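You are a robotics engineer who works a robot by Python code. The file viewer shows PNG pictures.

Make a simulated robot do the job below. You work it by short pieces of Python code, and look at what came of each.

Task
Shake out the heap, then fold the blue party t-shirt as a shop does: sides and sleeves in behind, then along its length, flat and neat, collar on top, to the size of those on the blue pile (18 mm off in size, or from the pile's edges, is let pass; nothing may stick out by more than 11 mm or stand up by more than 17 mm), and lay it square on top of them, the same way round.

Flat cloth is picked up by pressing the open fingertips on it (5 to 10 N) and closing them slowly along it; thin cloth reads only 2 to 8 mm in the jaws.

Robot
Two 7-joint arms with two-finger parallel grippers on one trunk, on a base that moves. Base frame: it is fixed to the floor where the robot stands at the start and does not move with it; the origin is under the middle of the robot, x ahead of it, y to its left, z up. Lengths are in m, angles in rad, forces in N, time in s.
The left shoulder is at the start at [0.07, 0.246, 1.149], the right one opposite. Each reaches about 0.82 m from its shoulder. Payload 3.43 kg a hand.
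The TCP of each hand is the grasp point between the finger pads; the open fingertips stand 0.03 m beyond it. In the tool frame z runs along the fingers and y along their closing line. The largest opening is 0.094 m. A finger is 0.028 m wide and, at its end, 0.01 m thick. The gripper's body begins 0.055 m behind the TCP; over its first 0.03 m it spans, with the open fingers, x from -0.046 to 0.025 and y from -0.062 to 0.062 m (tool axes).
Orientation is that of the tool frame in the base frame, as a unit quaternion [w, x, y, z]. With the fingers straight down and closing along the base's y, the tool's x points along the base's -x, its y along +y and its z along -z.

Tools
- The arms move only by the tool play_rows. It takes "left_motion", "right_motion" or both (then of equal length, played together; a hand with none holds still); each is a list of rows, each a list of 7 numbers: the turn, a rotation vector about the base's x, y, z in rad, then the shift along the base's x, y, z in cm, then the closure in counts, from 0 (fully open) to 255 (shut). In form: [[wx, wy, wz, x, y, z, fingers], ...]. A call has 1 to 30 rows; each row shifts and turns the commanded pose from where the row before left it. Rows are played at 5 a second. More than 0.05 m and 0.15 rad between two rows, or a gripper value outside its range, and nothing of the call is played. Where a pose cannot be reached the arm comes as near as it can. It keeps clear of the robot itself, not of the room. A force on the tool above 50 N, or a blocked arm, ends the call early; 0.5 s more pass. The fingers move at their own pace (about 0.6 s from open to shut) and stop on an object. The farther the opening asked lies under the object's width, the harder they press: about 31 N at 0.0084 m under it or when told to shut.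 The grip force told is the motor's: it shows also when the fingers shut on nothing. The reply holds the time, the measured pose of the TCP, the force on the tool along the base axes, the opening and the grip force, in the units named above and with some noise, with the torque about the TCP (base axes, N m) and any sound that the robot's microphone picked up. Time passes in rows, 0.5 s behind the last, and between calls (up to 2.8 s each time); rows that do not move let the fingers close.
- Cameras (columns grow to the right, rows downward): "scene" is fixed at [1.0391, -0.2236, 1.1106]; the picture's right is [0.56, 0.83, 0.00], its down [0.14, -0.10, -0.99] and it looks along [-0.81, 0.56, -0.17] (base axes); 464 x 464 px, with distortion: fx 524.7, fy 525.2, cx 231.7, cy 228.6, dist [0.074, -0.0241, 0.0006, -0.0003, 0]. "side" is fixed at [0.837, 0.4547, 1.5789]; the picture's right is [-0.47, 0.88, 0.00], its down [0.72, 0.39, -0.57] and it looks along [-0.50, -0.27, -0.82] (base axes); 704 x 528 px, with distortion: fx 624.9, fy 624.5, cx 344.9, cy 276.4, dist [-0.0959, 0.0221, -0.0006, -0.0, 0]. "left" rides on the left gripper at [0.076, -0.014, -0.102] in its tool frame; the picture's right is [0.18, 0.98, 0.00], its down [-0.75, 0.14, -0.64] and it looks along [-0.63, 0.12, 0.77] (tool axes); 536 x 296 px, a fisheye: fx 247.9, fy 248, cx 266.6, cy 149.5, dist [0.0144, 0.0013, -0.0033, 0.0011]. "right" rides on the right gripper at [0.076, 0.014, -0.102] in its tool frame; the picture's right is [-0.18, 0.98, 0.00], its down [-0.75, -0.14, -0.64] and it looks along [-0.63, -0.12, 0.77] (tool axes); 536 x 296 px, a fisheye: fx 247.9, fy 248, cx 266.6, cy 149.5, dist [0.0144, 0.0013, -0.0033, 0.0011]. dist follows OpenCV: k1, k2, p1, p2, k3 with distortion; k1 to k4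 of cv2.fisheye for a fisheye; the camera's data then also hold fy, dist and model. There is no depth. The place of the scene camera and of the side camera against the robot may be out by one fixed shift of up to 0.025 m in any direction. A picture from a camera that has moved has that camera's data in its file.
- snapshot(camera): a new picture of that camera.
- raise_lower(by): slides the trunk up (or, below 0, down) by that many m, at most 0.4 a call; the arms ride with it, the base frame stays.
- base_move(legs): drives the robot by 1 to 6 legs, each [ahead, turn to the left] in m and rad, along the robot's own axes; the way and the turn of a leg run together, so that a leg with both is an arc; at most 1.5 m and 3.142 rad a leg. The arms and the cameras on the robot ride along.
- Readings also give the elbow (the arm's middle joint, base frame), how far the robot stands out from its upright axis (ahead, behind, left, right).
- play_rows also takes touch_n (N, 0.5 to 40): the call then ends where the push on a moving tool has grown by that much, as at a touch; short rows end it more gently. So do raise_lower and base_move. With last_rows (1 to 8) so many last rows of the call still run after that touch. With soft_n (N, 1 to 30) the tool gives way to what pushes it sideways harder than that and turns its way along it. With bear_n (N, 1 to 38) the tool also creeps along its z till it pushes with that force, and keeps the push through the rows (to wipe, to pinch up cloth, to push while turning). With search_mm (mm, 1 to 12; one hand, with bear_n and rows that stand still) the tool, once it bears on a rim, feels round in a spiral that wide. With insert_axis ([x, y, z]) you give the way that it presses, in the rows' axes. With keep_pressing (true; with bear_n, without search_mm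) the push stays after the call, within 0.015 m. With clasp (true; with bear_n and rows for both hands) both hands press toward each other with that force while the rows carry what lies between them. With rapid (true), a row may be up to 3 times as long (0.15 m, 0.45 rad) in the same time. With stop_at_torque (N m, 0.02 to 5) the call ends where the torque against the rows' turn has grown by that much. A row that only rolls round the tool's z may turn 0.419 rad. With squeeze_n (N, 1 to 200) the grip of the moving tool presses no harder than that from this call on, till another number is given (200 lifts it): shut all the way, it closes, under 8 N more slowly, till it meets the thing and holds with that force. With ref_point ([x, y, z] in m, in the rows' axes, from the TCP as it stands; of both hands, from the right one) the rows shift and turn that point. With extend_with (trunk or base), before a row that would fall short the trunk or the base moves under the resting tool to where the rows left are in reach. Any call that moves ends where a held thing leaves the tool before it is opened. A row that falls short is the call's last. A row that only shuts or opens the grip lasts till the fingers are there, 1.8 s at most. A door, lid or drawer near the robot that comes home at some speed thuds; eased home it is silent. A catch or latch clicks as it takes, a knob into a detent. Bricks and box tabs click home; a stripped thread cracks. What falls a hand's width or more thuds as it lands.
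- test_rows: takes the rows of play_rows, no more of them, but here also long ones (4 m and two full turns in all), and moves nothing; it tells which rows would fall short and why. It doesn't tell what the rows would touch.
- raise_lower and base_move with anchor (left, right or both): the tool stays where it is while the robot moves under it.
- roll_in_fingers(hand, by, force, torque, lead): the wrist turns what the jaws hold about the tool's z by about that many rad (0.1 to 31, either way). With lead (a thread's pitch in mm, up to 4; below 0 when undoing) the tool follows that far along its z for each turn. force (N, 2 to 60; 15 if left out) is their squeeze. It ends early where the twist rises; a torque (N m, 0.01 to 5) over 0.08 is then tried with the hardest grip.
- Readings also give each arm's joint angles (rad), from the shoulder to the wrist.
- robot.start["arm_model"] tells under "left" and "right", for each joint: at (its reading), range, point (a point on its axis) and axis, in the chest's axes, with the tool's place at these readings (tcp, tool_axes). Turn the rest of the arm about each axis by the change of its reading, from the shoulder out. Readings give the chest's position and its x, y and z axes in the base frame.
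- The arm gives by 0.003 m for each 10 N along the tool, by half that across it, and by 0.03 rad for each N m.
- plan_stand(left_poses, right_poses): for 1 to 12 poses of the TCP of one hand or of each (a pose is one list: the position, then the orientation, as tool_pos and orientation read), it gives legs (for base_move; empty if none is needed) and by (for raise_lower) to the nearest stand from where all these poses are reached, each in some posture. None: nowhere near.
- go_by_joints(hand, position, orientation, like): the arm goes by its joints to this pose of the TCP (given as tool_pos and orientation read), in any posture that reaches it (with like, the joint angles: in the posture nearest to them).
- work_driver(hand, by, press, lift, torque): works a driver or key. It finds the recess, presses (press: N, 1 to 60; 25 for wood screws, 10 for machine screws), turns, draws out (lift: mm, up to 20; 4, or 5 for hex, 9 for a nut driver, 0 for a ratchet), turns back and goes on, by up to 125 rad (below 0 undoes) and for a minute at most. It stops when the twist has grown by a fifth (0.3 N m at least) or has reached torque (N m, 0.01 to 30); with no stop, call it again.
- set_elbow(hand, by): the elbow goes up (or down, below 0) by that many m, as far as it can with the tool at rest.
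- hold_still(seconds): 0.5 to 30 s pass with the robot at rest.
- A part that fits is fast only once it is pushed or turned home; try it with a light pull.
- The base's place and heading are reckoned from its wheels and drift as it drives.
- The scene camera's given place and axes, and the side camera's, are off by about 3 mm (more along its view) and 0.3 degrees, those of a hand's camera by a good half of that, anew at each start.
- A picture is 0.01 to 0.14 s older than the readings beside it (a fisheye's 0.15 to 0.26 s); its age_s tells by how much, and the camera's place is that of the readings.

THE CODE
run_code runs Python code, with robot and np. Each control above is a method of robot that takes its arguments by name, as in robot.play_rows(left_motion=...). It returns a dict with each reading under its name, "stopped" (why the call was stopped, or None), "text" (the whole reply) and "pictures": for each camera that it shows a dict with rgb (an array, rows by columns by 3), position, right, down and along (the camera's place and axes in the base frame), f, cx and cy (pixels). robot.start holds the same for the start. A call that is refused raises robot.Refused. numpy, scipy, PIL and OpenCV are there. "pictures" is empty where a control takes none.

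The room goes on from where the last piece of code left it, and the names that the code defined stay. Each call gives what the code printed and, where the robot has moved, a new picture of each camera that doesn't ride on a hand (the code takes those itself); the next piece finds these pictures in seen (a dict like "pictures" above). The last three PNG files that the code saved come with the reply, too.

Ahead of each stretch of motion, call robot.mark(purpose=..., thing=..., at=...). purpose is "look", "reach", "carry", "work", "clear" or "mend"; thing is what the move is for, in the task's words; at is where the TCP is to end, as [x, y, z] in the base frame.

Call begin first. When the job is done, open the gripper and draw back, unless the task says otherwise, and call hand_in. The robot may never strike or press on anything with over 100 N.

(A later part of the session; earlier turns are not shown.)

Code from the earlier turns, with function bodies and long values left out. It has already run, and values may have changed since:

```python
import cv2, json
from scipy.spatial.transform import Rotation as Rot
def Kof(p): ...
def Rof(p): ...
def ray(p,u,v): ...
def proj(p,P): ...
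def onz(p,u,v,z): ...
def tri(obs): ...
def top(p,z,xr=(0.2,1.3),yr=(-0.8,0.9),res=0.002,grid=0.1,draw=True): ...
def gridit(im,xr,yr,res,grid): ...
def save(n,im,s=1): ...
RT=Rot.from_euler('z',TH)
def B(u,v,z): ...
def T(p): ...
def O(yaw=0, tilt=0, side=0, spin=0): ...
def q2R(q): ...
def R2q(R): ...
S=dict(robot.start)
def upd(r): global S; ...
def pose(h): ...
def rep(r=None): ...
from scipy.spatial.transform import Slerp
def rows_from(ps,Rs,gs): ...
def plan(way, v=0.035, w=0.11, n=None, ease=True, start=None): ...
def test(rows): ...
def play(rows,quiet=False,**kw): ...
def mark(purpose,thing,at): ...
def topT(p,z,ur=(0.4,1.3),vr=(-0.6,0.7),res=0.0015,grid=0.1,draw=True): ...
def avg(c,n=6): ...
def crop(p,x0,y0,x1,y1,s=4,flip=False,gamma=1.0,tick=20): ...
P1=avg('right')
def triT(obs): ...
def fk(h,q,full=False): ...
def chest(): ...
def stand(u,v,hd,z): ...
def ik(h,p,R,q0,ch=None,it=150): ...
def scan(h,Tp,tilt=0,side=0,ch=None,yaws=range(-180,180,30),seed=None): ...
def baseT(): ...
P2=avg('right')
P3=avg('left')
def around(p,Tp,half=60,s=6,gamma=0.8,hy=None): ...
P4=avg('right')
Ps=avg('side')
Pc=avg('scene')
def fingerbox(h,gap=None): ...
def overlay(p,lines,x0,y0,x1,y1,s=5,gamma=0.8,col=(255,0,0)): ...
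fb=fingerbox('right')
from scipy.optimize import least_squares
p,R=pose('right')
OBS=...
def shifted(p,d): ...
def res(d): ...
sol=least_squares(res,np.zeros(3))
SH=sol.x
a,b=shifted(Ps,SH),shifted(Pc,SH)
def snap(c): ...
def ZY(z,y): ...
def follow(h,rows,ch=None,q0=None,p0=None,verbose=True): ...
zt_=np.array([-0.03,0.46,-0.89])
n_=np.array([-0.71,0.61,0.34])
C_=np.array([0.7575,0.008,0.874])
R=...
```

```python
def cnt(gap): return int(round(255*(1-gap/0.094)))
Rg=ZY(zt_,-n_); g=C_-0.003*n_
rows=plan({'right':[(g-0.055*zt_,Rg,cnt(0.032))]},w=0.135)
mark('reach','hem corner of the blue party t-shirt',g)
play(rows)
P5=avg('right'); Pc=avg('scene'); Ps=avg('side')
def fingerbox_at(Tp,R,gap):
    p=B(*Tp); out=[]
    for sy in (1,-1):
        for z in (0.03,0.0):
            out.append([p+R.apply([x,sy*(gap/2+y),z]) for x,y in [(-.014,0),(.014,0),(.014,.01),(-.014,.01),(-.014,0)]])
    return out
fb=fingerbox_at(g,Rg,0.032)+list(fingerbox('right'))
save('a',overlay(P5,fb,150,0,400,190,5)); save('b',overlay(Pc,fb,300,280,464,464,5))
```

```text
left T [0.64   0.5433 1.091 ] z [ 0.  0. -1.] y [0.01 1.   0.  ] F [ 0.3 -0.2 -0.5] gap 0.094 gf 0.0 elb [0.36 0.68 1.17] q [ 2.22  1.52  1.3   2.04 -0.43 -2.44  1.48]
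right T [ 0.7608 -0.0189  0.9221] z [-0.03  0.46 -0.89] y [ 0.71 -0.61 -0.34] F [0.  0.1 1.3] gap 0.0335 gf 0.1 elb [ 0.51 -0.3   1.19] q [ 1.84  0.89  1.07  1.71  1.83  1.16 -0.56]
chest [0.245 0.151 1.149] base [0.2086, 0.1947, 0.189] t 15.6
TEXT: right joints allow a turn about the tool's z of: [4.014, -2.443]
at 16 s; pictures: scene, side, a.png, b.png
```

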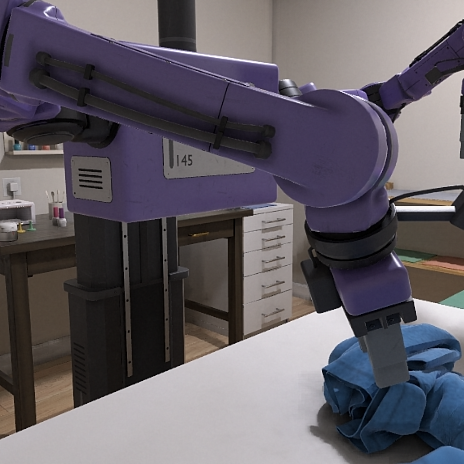

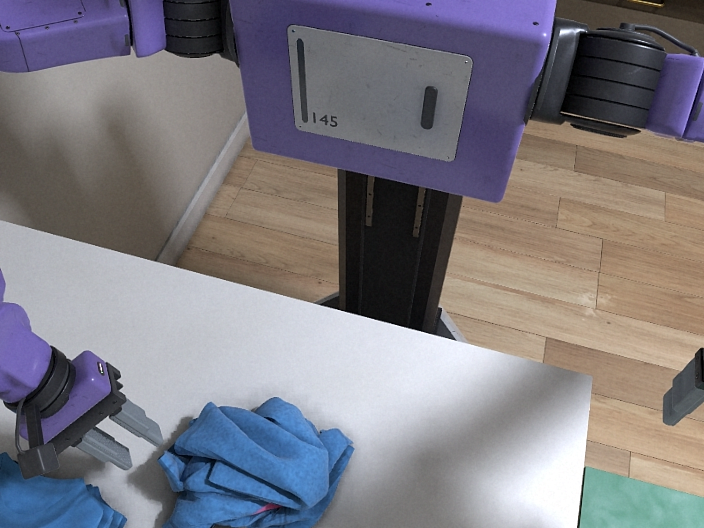

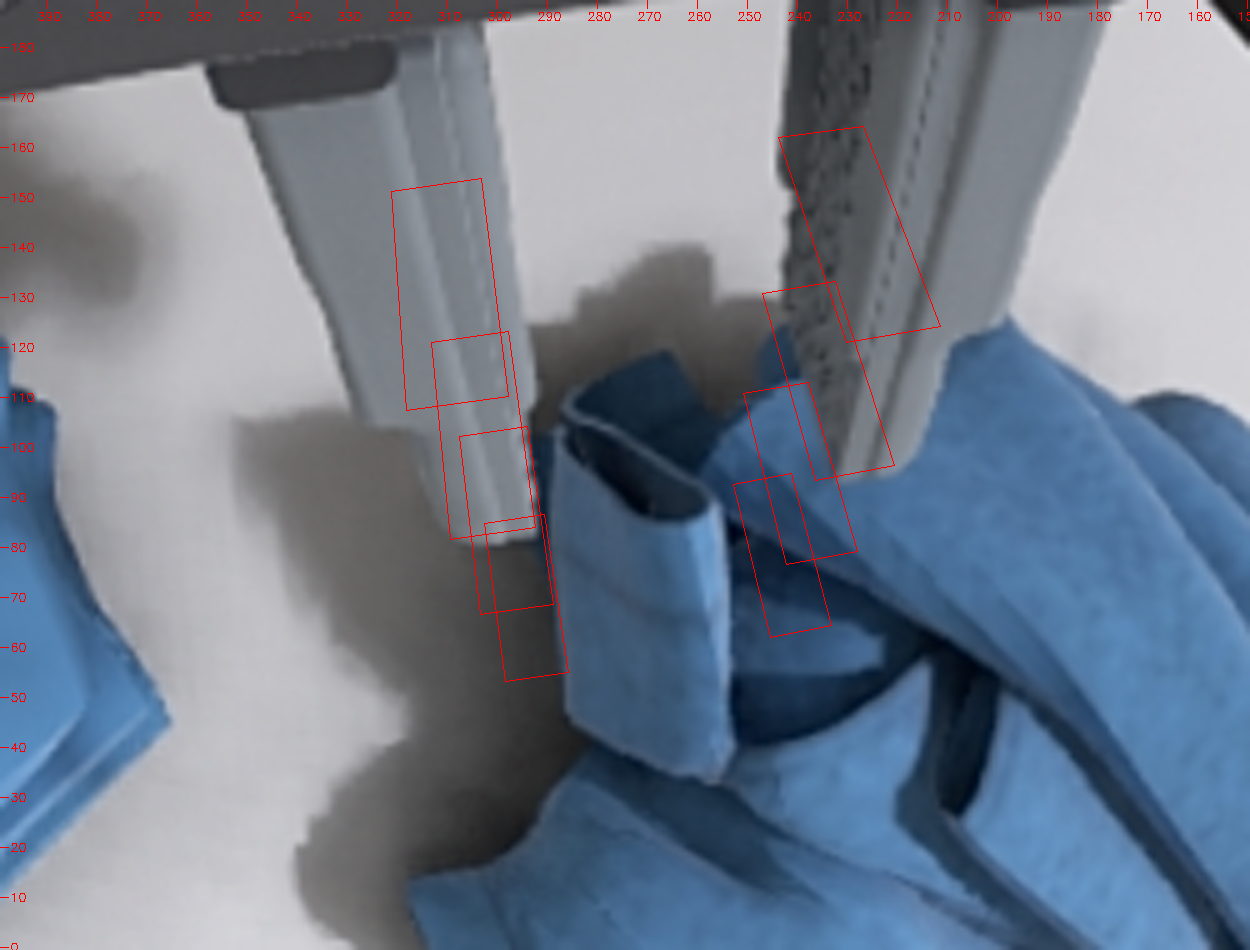

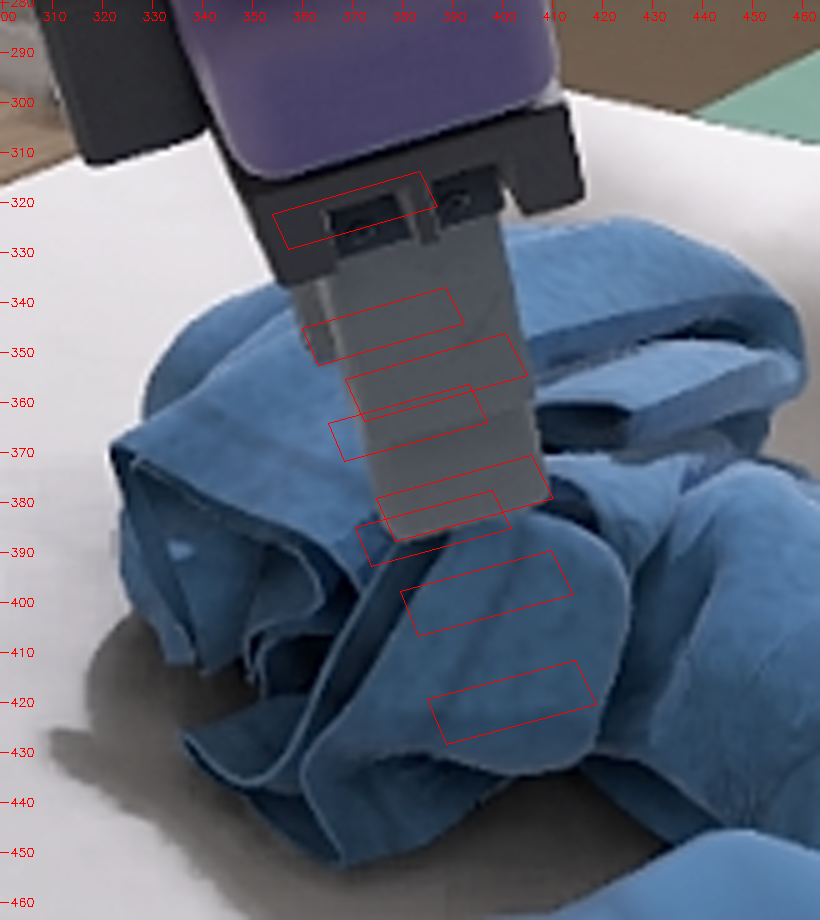

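```python
g2=g+0.0015*-n_+0.002*zt_
rows=plan({'right':[(g2-0.03*zt_,Rg,cnt(0.037)),(g2,Rg,cnt(0.037))]},v=0.02)
rows['right']+= [[0,0,0,0,0,0,200],[0,0,0,0,0,0,255],[0,0,0,0,0,0,255]]
play(rows)
P5=avg('right',3); save('a',crop(P5,150,0,400,190,4,True,0.8))
```

```text
left T [0.6399 0.5434 1.0911] z [ 0.  0. -1.] y [0.01 1.   0.  ] F [ 0.2 -0.2 -0.6] gap 0.094 gf 0.0 elb [0.36 0.68 1.17] q [ 2.22  1.52  1.3   2.04 -0.43 -2.44  1.48]
right T [0.7605 0.0059 0.8701] z [-0.03  0.46 -0.89] y [ 0.71 -0.61 -0.34] F [-0.1  0.3  1.5] gap 0.0055 gf 30.5 elb [ 0.53 -0.29  1.17] q [ 1.72  0.8   1.07  1.66  1.82  1.03 -0.5 ]
chest [0.245 0.151 1.149] base [0.2086, 0.1947, 0.189] t 23.3
TEXT: right joints allow a turn about the tool's z of: [4.014, -2.443]
at 24 s; pictures: scene, side, a.png
```

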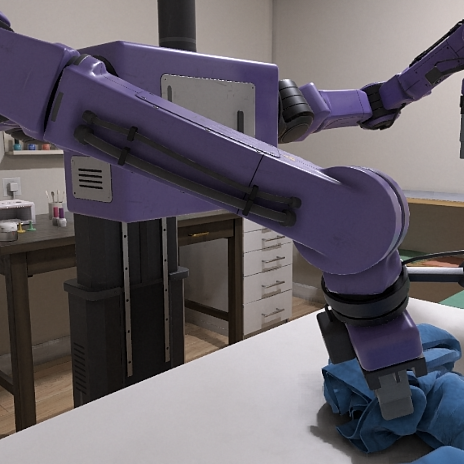

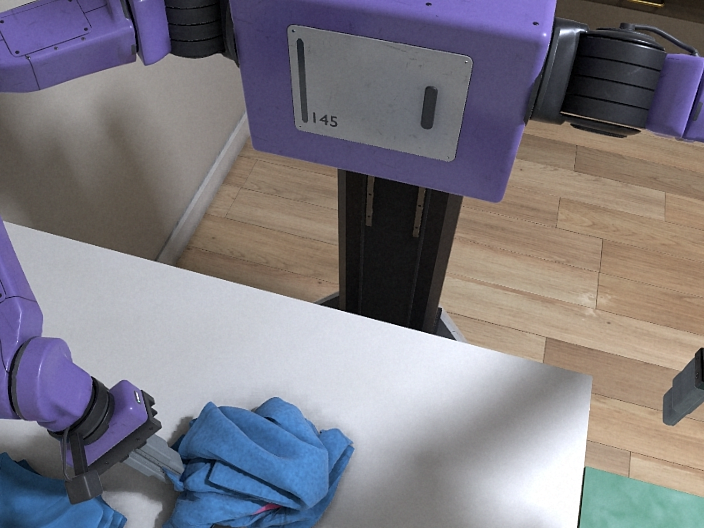

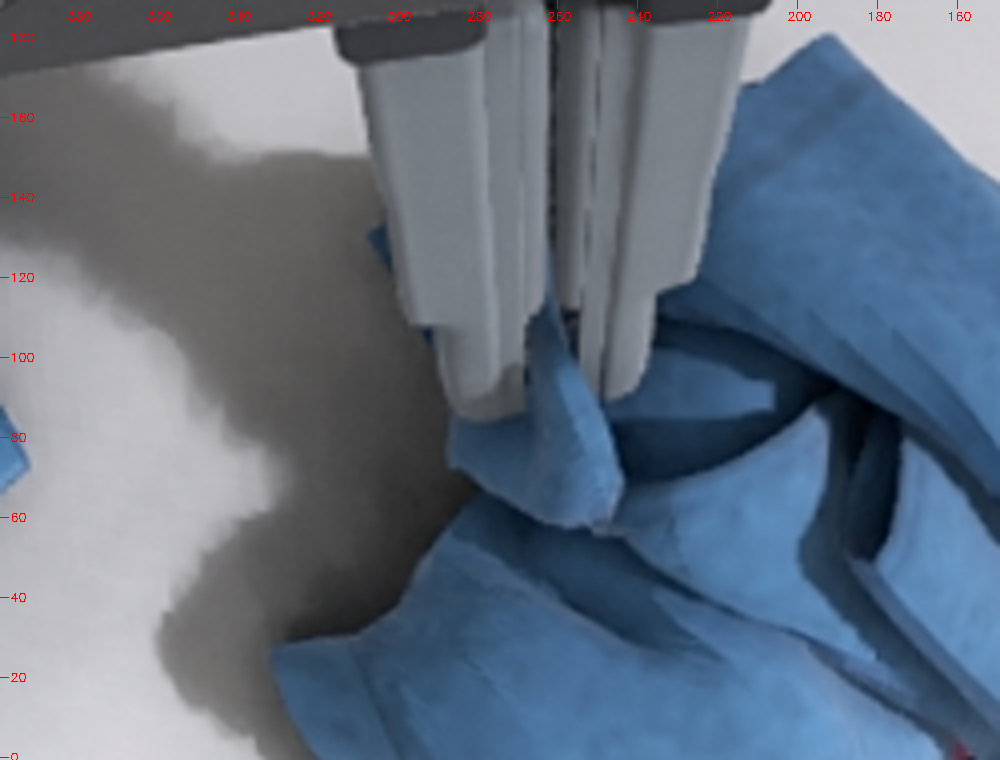

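```python
Rh=ZY((0.15,0.8,-0.6),(-1,0,0))
sl=Slerp([0,1],Rot.concatenate([Rg,Rh])); print(np.degrees((Rh*Rg.inv()).magnitude()), RT.inv().apply((Rh*Rg.inv()).as_rotvec()))
rows=plan({'right':[((0.735,0.04,0.99),sl(0.2)),((0.66,0.10,1.18),sl(0.58)),((0.60,0.12,1.39),Rh)]},w=0.12)
print(len(rows['right']),test(rows)); follow('right',rows['right'])
```

```text
138.3732093614441 [ 0.35606517  1.47506189 -1.87881983]
22 every row is in reach
right err 0.0003 q [2.73 0.79 1.31 1.77 2.43 1.27 2.34] elbow [ 0.41 -0.28  1.35]
at 24 s; pictures: scene, side
```

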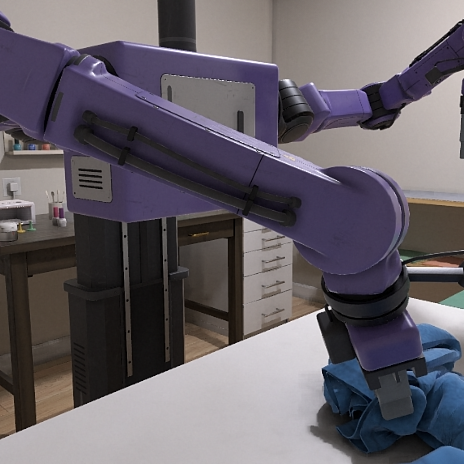

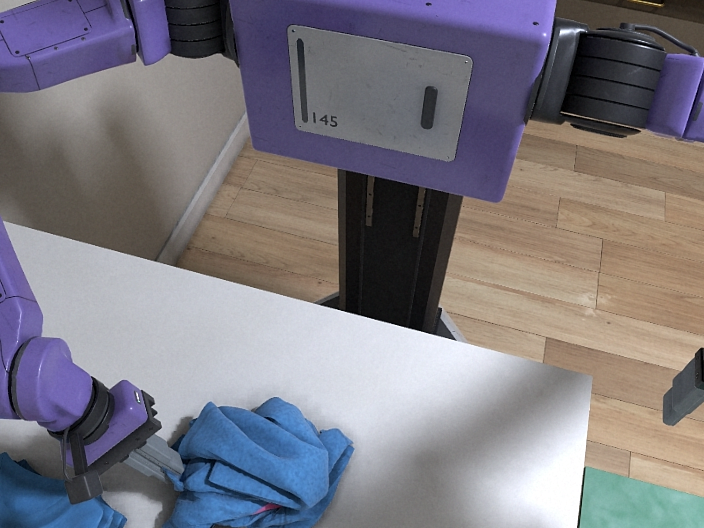

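```python
mark('work','shake out the heap',(0.60,0.12,1.49))
r=play(rows)
if not r['stopped']:
    r=upd(robot.raise_lower(by=0.10)); rep(r)
PL=avg('left',3); save('a',crop(PL,0,0,536,296,2.4,True,0.8,50))
```

```text
left T [0.6401 0.5433 1.0912] z [ 0.  0. -1.] y [0.01 1.   0.  ] F [ 0.2 -0.4 -0.1] gap 0.094 gf 0.1 elb [0.36 0.68 1.17] q [ 2.22  1.52  1.3   2.04 -0.43 -2.43  1.48]
right T [0.5995 0.1201 1.3907] z [ 0.15  0.79 -0.59] y [-0.99  0.12 -0.09] F [-0.6  0.2  1.6] gap 0.0026 gf 30.8 elb [ 0.42 -0.28  1.34] q [2.63 0.8  1.42 1.77 2.34 1.3  2.39]
chest [0.245 0.151 1.149] base [0.2086, 0.1947, 0.189] t 28.8
TEXT: right joints allow a turn about the tool's z of: [0.698, -5.585]
left T [0.6398 0.5431 1.1904] z [ 0.  0. -1.] y [0.01 1.   0.  ] F [-0.3 -0.5 -0.5] gap 0.094 gf 0.1 elb [0.36 0.68 1.27] q [ 2.2   1.52  1.32  2.04 -0.43 -2.44  1.48]
right T [0.5996 0.1202 1.4899] z [ 0.14  0.79 -0.59] y [-0.99  0.12 -0.08] F [0.  0.2 1.2] gap 0.0026 gf 31.6 elb [ 0.42 -0.28  1.44] q [2.63 0.8  1.42 1.77 2.35 1.3  2.39]
chest [0.245 0.151 1.249] base [0.2086, 0.1947, 0.189] t 30.6
at 31 s; pictures: scene, side, a.png
```

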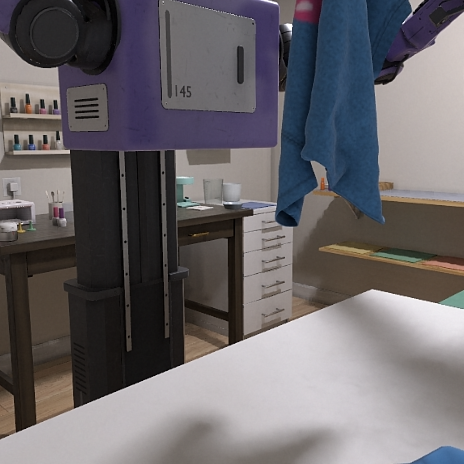

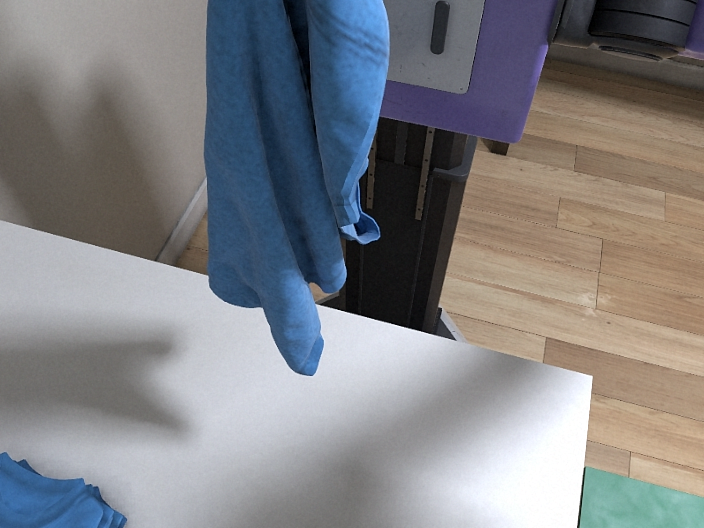

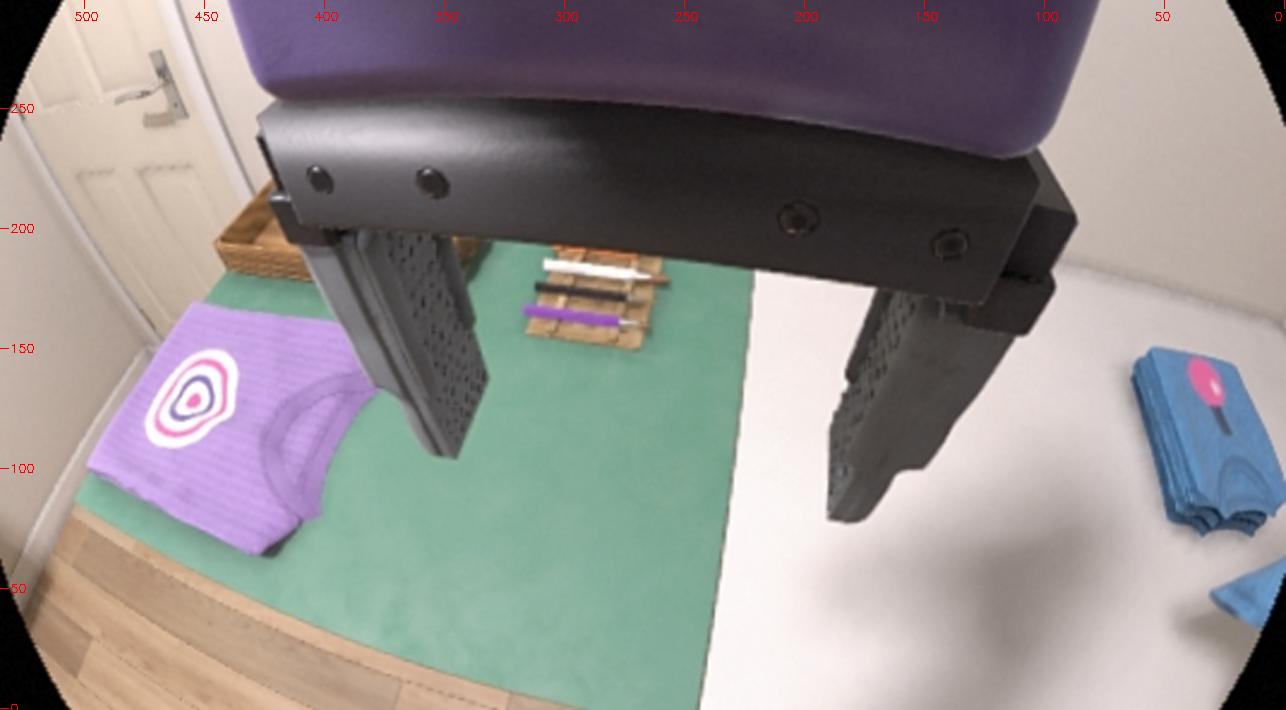

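```python
PR=avg('right',3); Pc=avg('scene'); Ps=avg('side')
save('a',crop(PR,0,0,536,296,2.4,True,0.7,50)); save('b',crop(Pc,230,0,464,250,4,False,0.65,20)); save('c',crop(Ps,160,0,440,400,2.6,False,0.7,20))
```

```text
at 32 s; pictures: a.png, b.png, c.png
```

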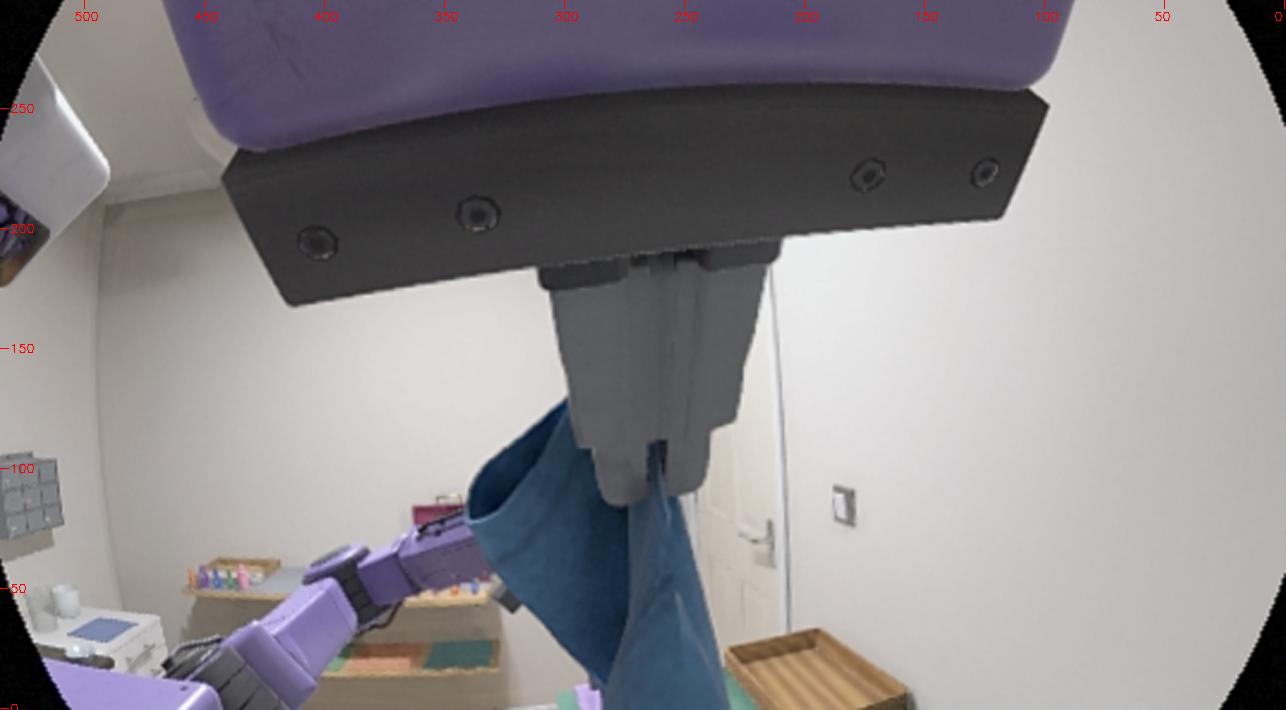

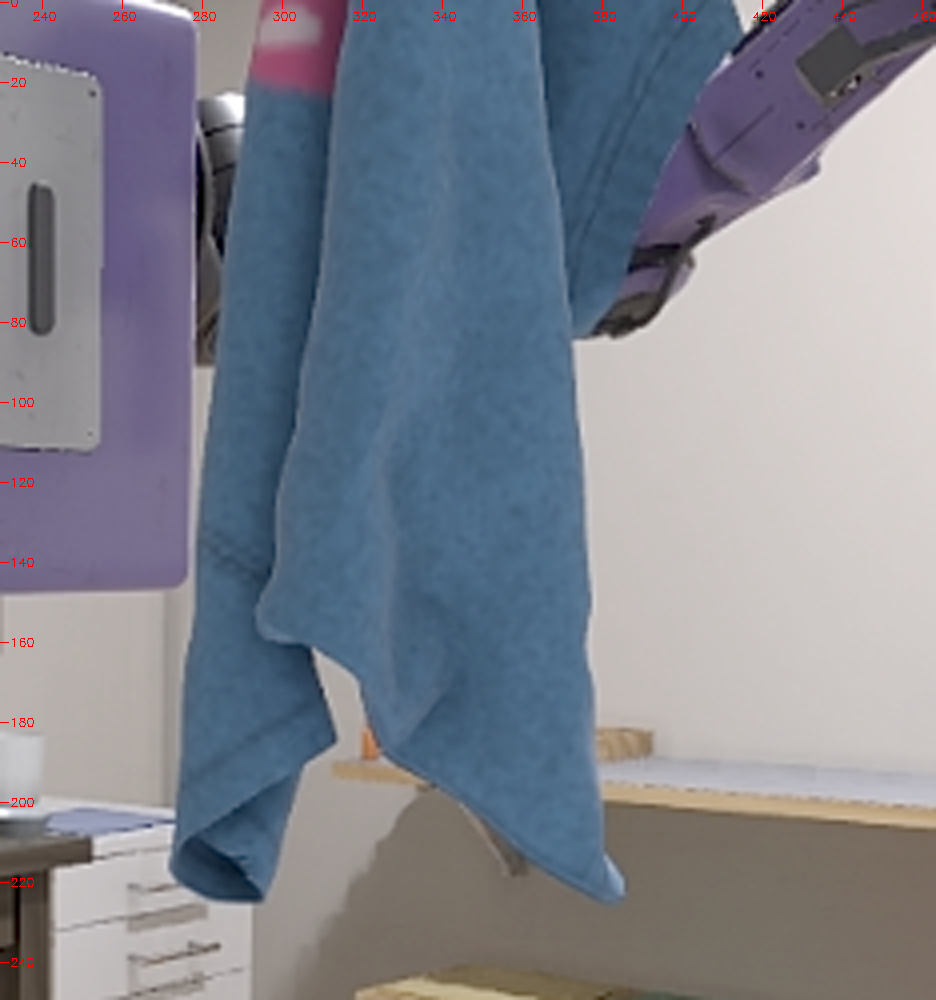

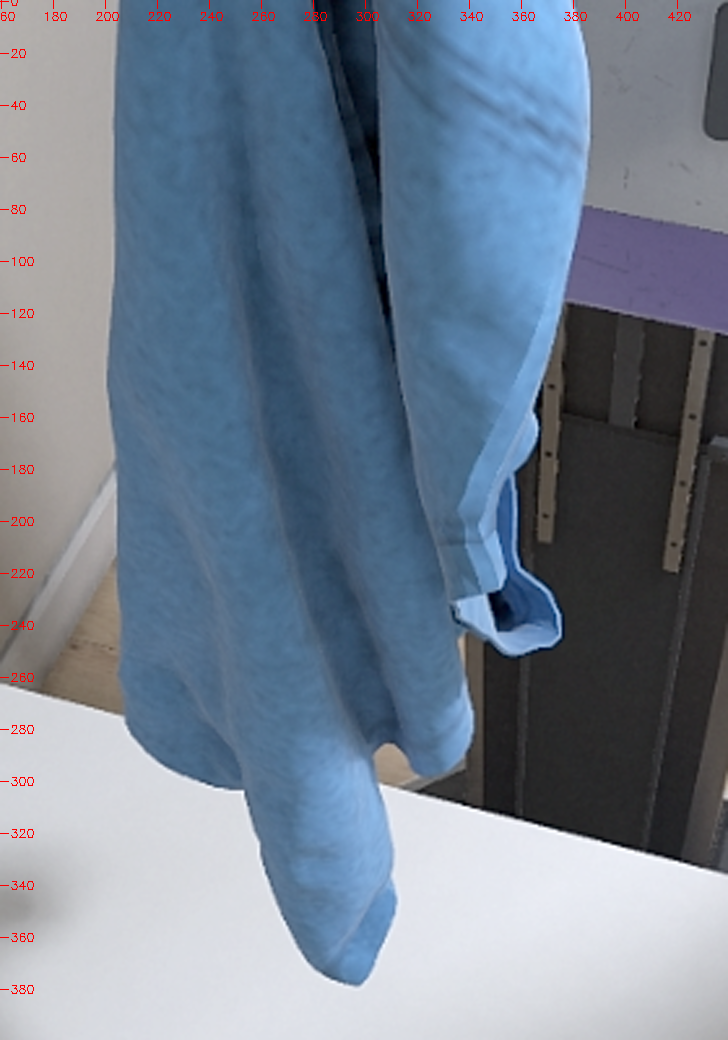

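```python
print('corner',triT([(Pc,384,224),(Ps,297,378)]))
print('sleeve',triT([(Pc,290,224),(Ps,358,251)]), triT([(Pc,274,216),(Ps,333,236)]))
print('piece',triT([(Pc,378,84),(Ps,340,228)]))
print('fold',triT([(Pc,295,158),(Ps,212,283)]))
print('fold2',triT([(Pc,325,187),(Ps,322,298)]))
print('corner L',triT([(Pc,384,224),(PL,30,47)]))
save('a',crop(Pc,350,170,410,240,12,False,0.6,10)); save('b',crop(Ps,240,180,400,390,5,False,0.7,20))
```

```text
corner (array([0.6687, 0.1513, 0.9944]), [0.0022, 0.0022])
sleeve (array([0.5005, 0.1685, 0.9806]), [0.0139, 0.0139]) (array([0.4972, 0.1373, 0.9949]), [0.0127, 0.0127])
piece (array([0.6217, 0.186 , 1.1707]), [0.0136, 0.0136])
fold (array([0.6208, 0.0491, 1.0698]), [0.0079, 0.0079])
fold2 (array([0.5875, 0.1513, 1.0314]), [0.0029, 0.0029])
corner L (array([0.6664, 0.1605, 0.9919]), [0.0004, 0.0004])
at 32 s; pictures: a.png, b.png
```

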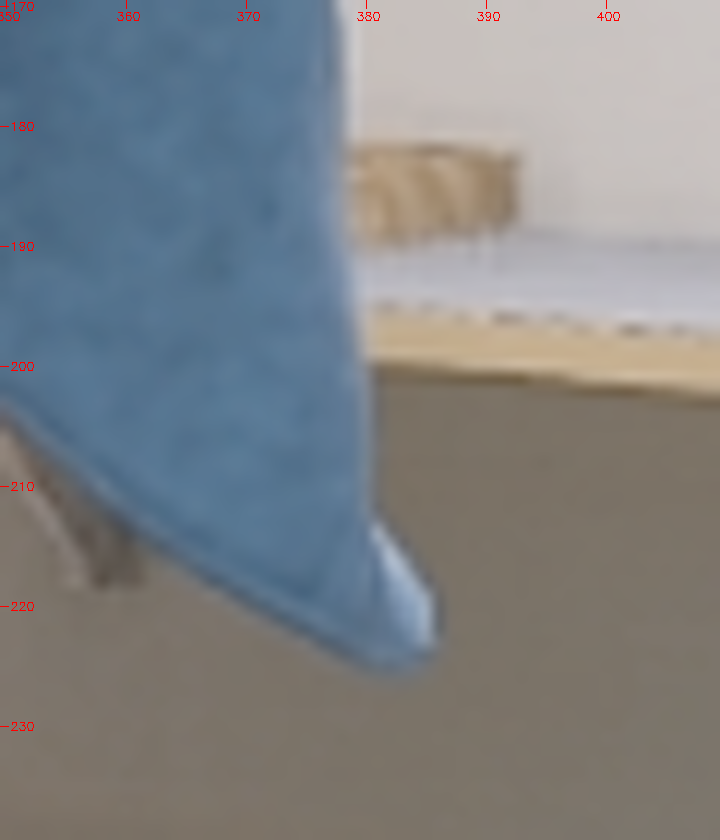

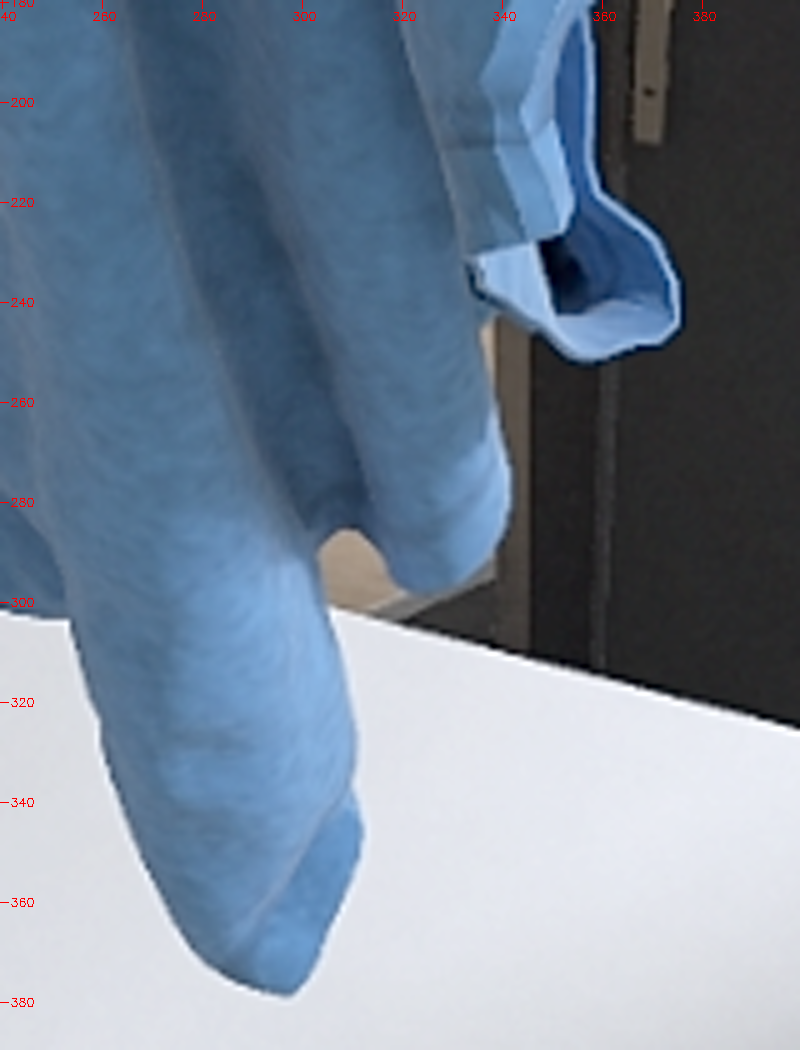

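```python
def rowT(w,d,g):
    return [float(x) for x in RT.apply(w)]+[float(x)*100 for x in RT.apply(d)]+[int(g)]
seq=[(0,0,0.05),(0,0,0.04),(0,0.05,-0.13),(0,-0.05,0.13),(0,0.05,-0.13),(0,-0.05,0.13),(0,0,0),(0,0.05,-0.13),(0,0,0),(0,-0.05,0.13),(0,0.05,-0.13),(0,-0.05,0.09),(0,0,-0.03),(0,0,-0.02)]+[(0,0,0)]*6
print(np.sum(seq,0))
rows={'right':[rowT((0,0,0),d,255) for d in seq]}
print(test(rows))
mark('work','shake out the heap',(0.60,0.12,1.49))
play(rows,rapid=True)
Pc=avg('scene',3); Ps=avg('side',3)
save('b',crop(Pc,230,0,464,400,2.6,False,0.65,20)); save('c',crop(Ps,160,0,480,460,2.3,False,0.7,20))
```

```text
[ 0.00000000e+00  0.00000000e+00 -1.04083409e-17]
every row is in reach
left T [0.6397 0.5432 1.1911] z [ 0.  0. -1.] y [0.01 1.   0.  ] F [-0.1  0.2 -0.9] gap 0.094 gf 0.0 elb [0.36 0.68 1.27] q [ 2.2   1.52  1.33  2.04 -0.43 -2.44  1.48]
right T [0.5993 0.12   1.4904] z [ 0.15  0.79 -0.59] y [-0.99  0.12 -0.09] F [-0.   0.5  1.9] gap 0.0026 gf 31.1 elb [ 0.43 -0.29  1.43] q [2.58 0.81 1.49 1.77 2.29 1.32 2.42]
chest [0.245 0.151 1.248] base [0.2086, 0.1947, 0.189] t 36.7
TEXT: right joints allow a turn about the tool's z of: [0.698, -5.585]
at 37 s; pictures: scene, side, b.png, c.png
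```

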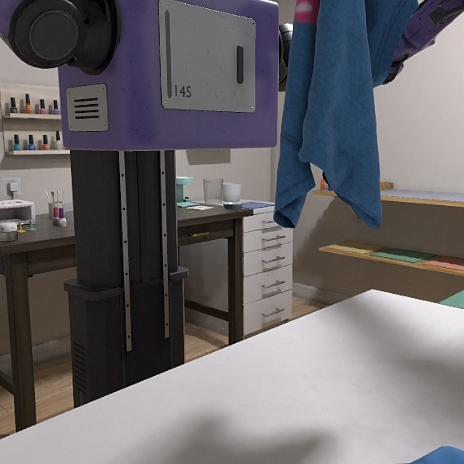

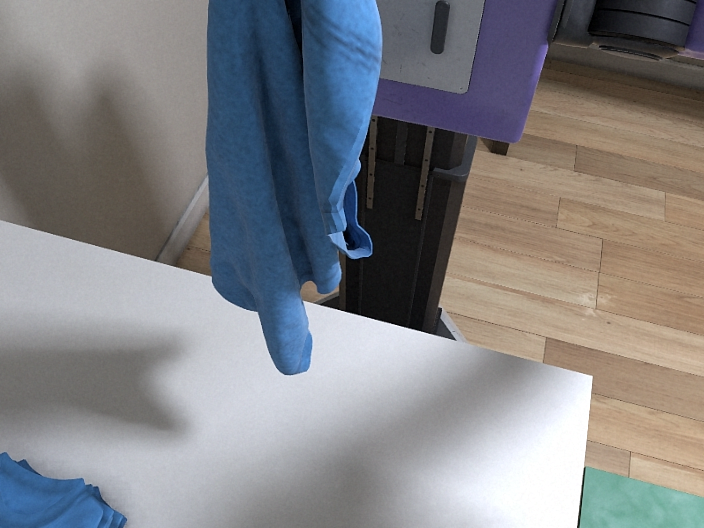

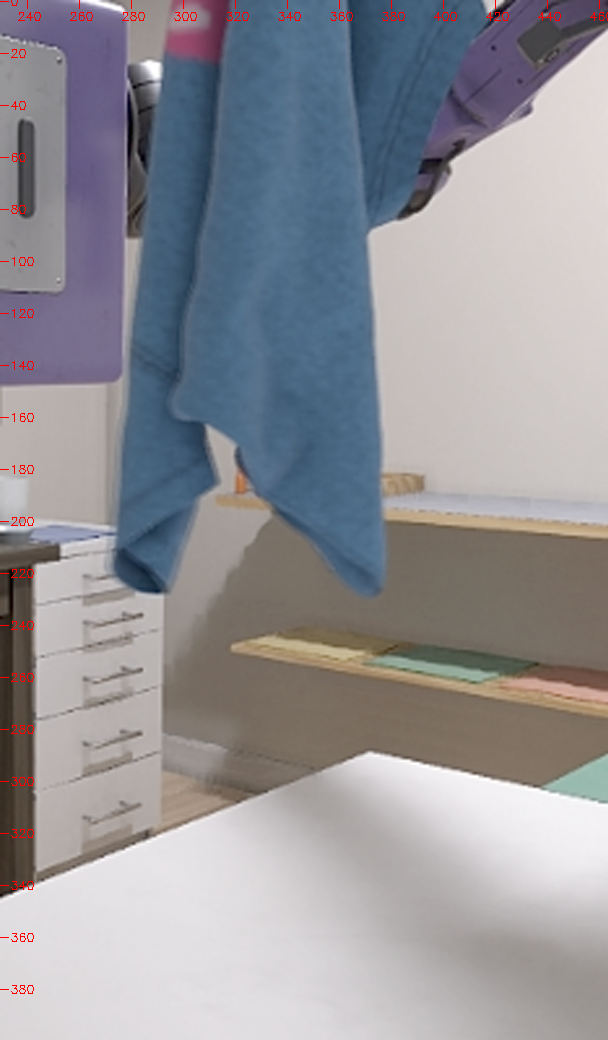

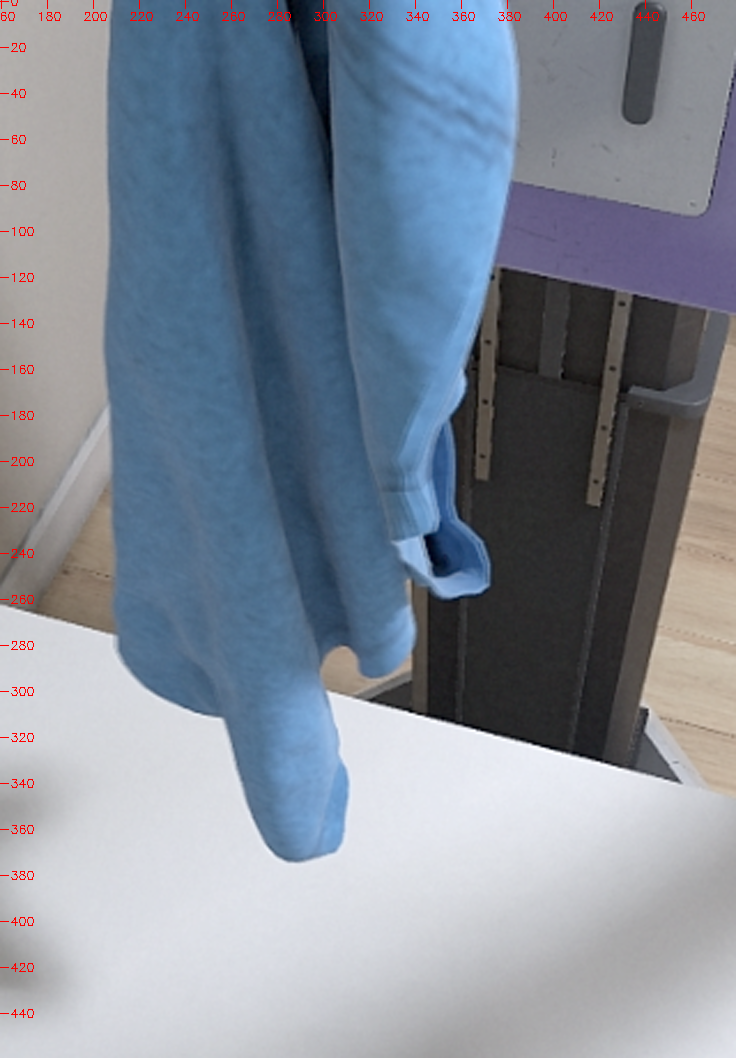

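```python
Rl=ZY((0.05,-1,-0.15),(0.12,-0.1,-1))
print(RT.inv().apply(Rl.apply([1,0,0])))
tgt=(0.54,0.48,1.21)
rows=plan({'left':[(tgt,Rl,0)]},w=0.13)
print(len(rows['left']),test(rows)); follow('left',rows['left'])
def campose(h,Tp,R):
    p,R0=pose(h); c=snap(h); d=R*R0.inv(); q=dict(c); q['position']=B(*Tp)+d.apply(np.array(c['position'])-p)
    for k in('right','down','along'): q[k]=d.apply(c[k])
    return q
cp=campose('left',tgt,Rl)
for X in [(0.6,0.13,1.47),(0.67,0.15,0.99),(0.5,0.15,0.98),(0.62,0.19,1.17)]: print(proj(cp,B(*X)).round())
```

```text
[-0.99273676 -0.03225135 -0.11590328]
13 every row is in reach
left err 0.0002 q [ 2.29  2.21  1.1   2.17  0.17 -1.89  0.82] elbow [0.21 0.64 1.14]
[103.  50.]
[343.  80.]
[367.   1.]
[261.  61.]
at 39 s; pictures: scene, side
```

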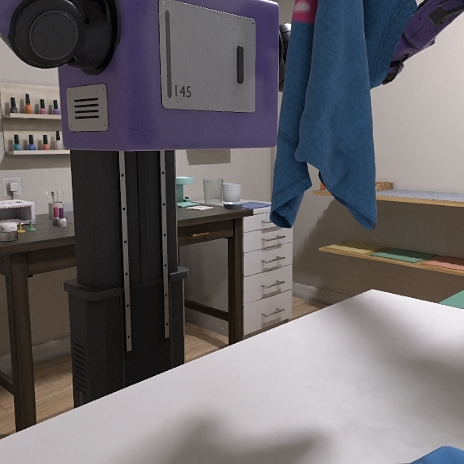

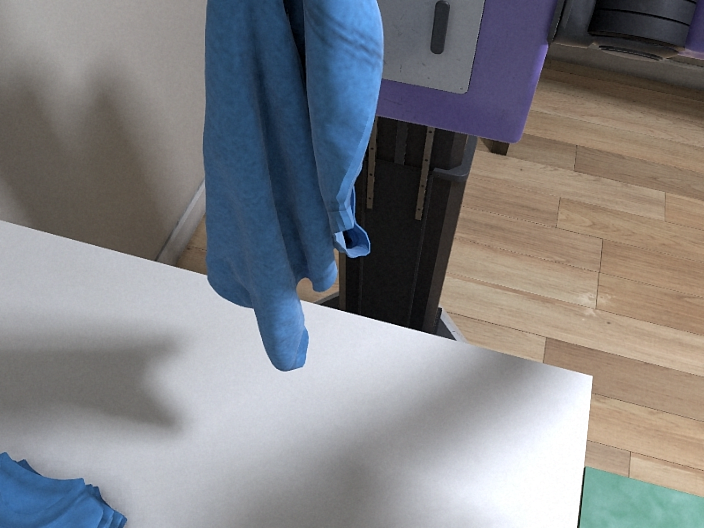

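```python
Rl=ZY((0.02,-1,-0.15),(0.12,-0.1,-1)); tgt=(0.55,0.48,1.21)
rows=plan({'left':[(tgt,Rl,cnt(0.05))]},w=0.13)
mark('reach','second corner of the blue party t-shirt',tgt)
play(rows)
def upright(p,Tp,fov=0.6,size=900,gamma=0.7,aspect=1.0):
    # pinhole view from the camera's place toward a point, z up
    o=np.array(p['position']); a=B(*Tp)-o; a/=np.linalg.norm(a); r=np.cross(a,[0,0,1]); r/=np.linalg.norm(r); d=np.cross(a,r)
    H=size; W=int(size*aspect); f=size/2/np.tan(fov)
    x,y=np.meshgrid((np.arange(W)-W/2)/f,(np.arange(H)-H/2)/f)
    uv=proj(p,o+a+x[...,None]*r+y[...,None]*d).astype(np.float32)
    im=cv2.remap(np.ascontiguousarray(p['rgb']),uv[...,0],uv[...,1],cv2.INTER_CUBIC); im=(255*(im/255.)**gamma).astype(np.uint8)
    return dict(rgb=im,position=o,right=r,down=d,along=a,f=f,fy=f,cx=W/2,cy=H/2,dist=np.zeros(5),model='radial')
PL=snap('left'); Pc=snap('scene'); Ps=snap('side')
UL=upright(PL,(0.6,0.13,1.23),0.66,1000,0.7,0.7); save('a',UL['rgb'])
```

```text
left T [0.5505 0.4796 1.2102] z [ 0.02 -0.99 -0.15] y [ 0.12  0.15 -0.98] F [-0.1 -0.8  0.1] gap 0.0515 gf 0.1 elb [0.22 0.65 1.15] q [ 2.3   2.15  1.06  2.13  0.18 -1.89  0.79]
right T [0.5997 0.1199 1.4904] z [ 0.15  0.79 -0.59] y [-0.99  0.12 -0.09] F [-0.1  0.7  1.8] gap 0.0026 gf 30.8 elb [ 0.43 -0.29  1.43] q [2.58 0.81 1.49 1.77 2.29 1.32 2.42]
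chest [0.245 0.151 1.249] base [0.2086, 0.1947, 0.189] t 42.6
TEXT: left joints allow a turn about the tool's z of: [4.363, -3.316]
at 43 s; pictures: scene, side, a.png
```

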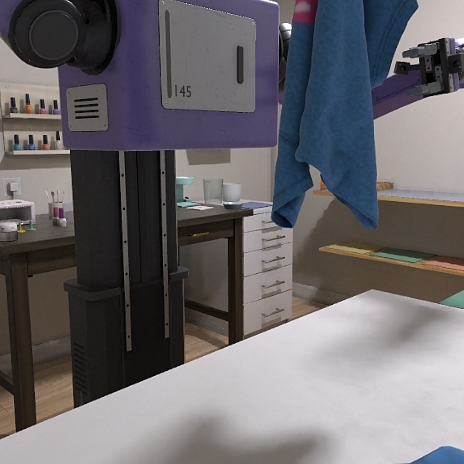

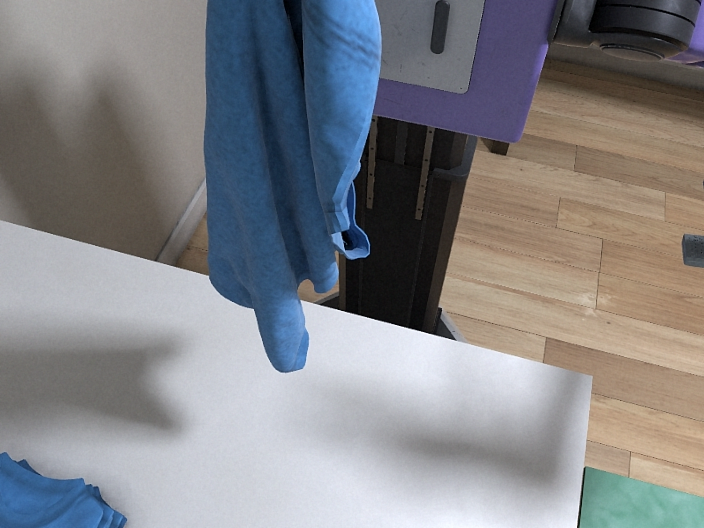

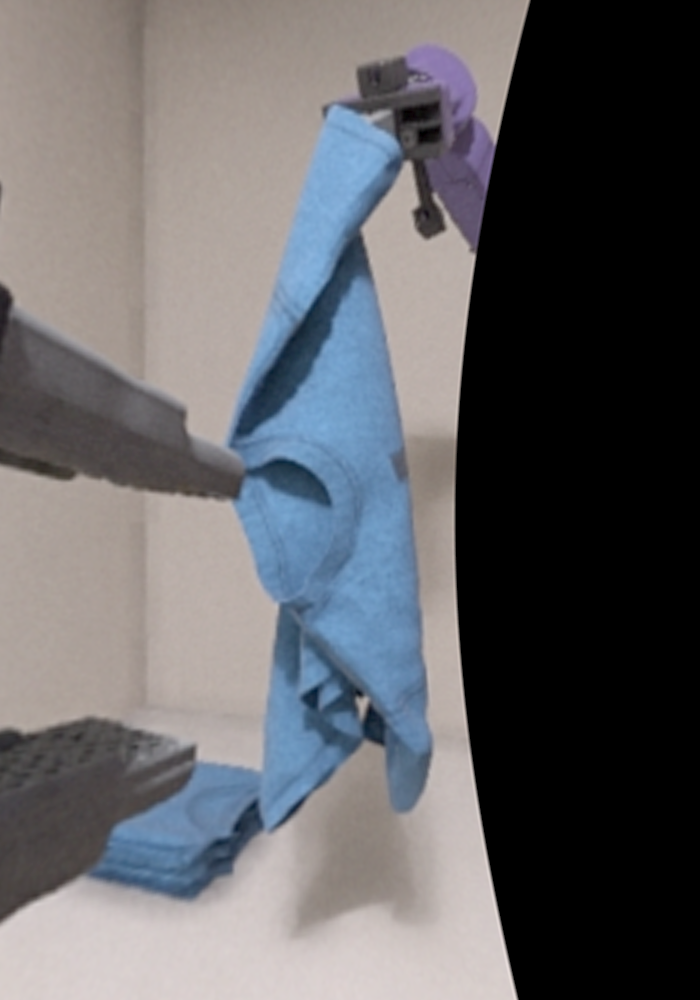

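```python
upd(robot.hold_still(seconds=8))
PL=avg('left',4); Pc=snap('scene'); Ps=snap('side')
UL=upright(PL,(0.6,0.13,1.27),0.5,1100,0.8,0.7); save('a',crop(UL,0,0,770,1100,1,False,1,50))
save('b',crop(Pc,260,0,464,250,4,False,0.65,20)); save('c',crop(Ps,260,0,440,300,3.5,False,0.7,20))
```

```text
at 51 s; pictures: scene, side, a.png, b.png, c.png
```

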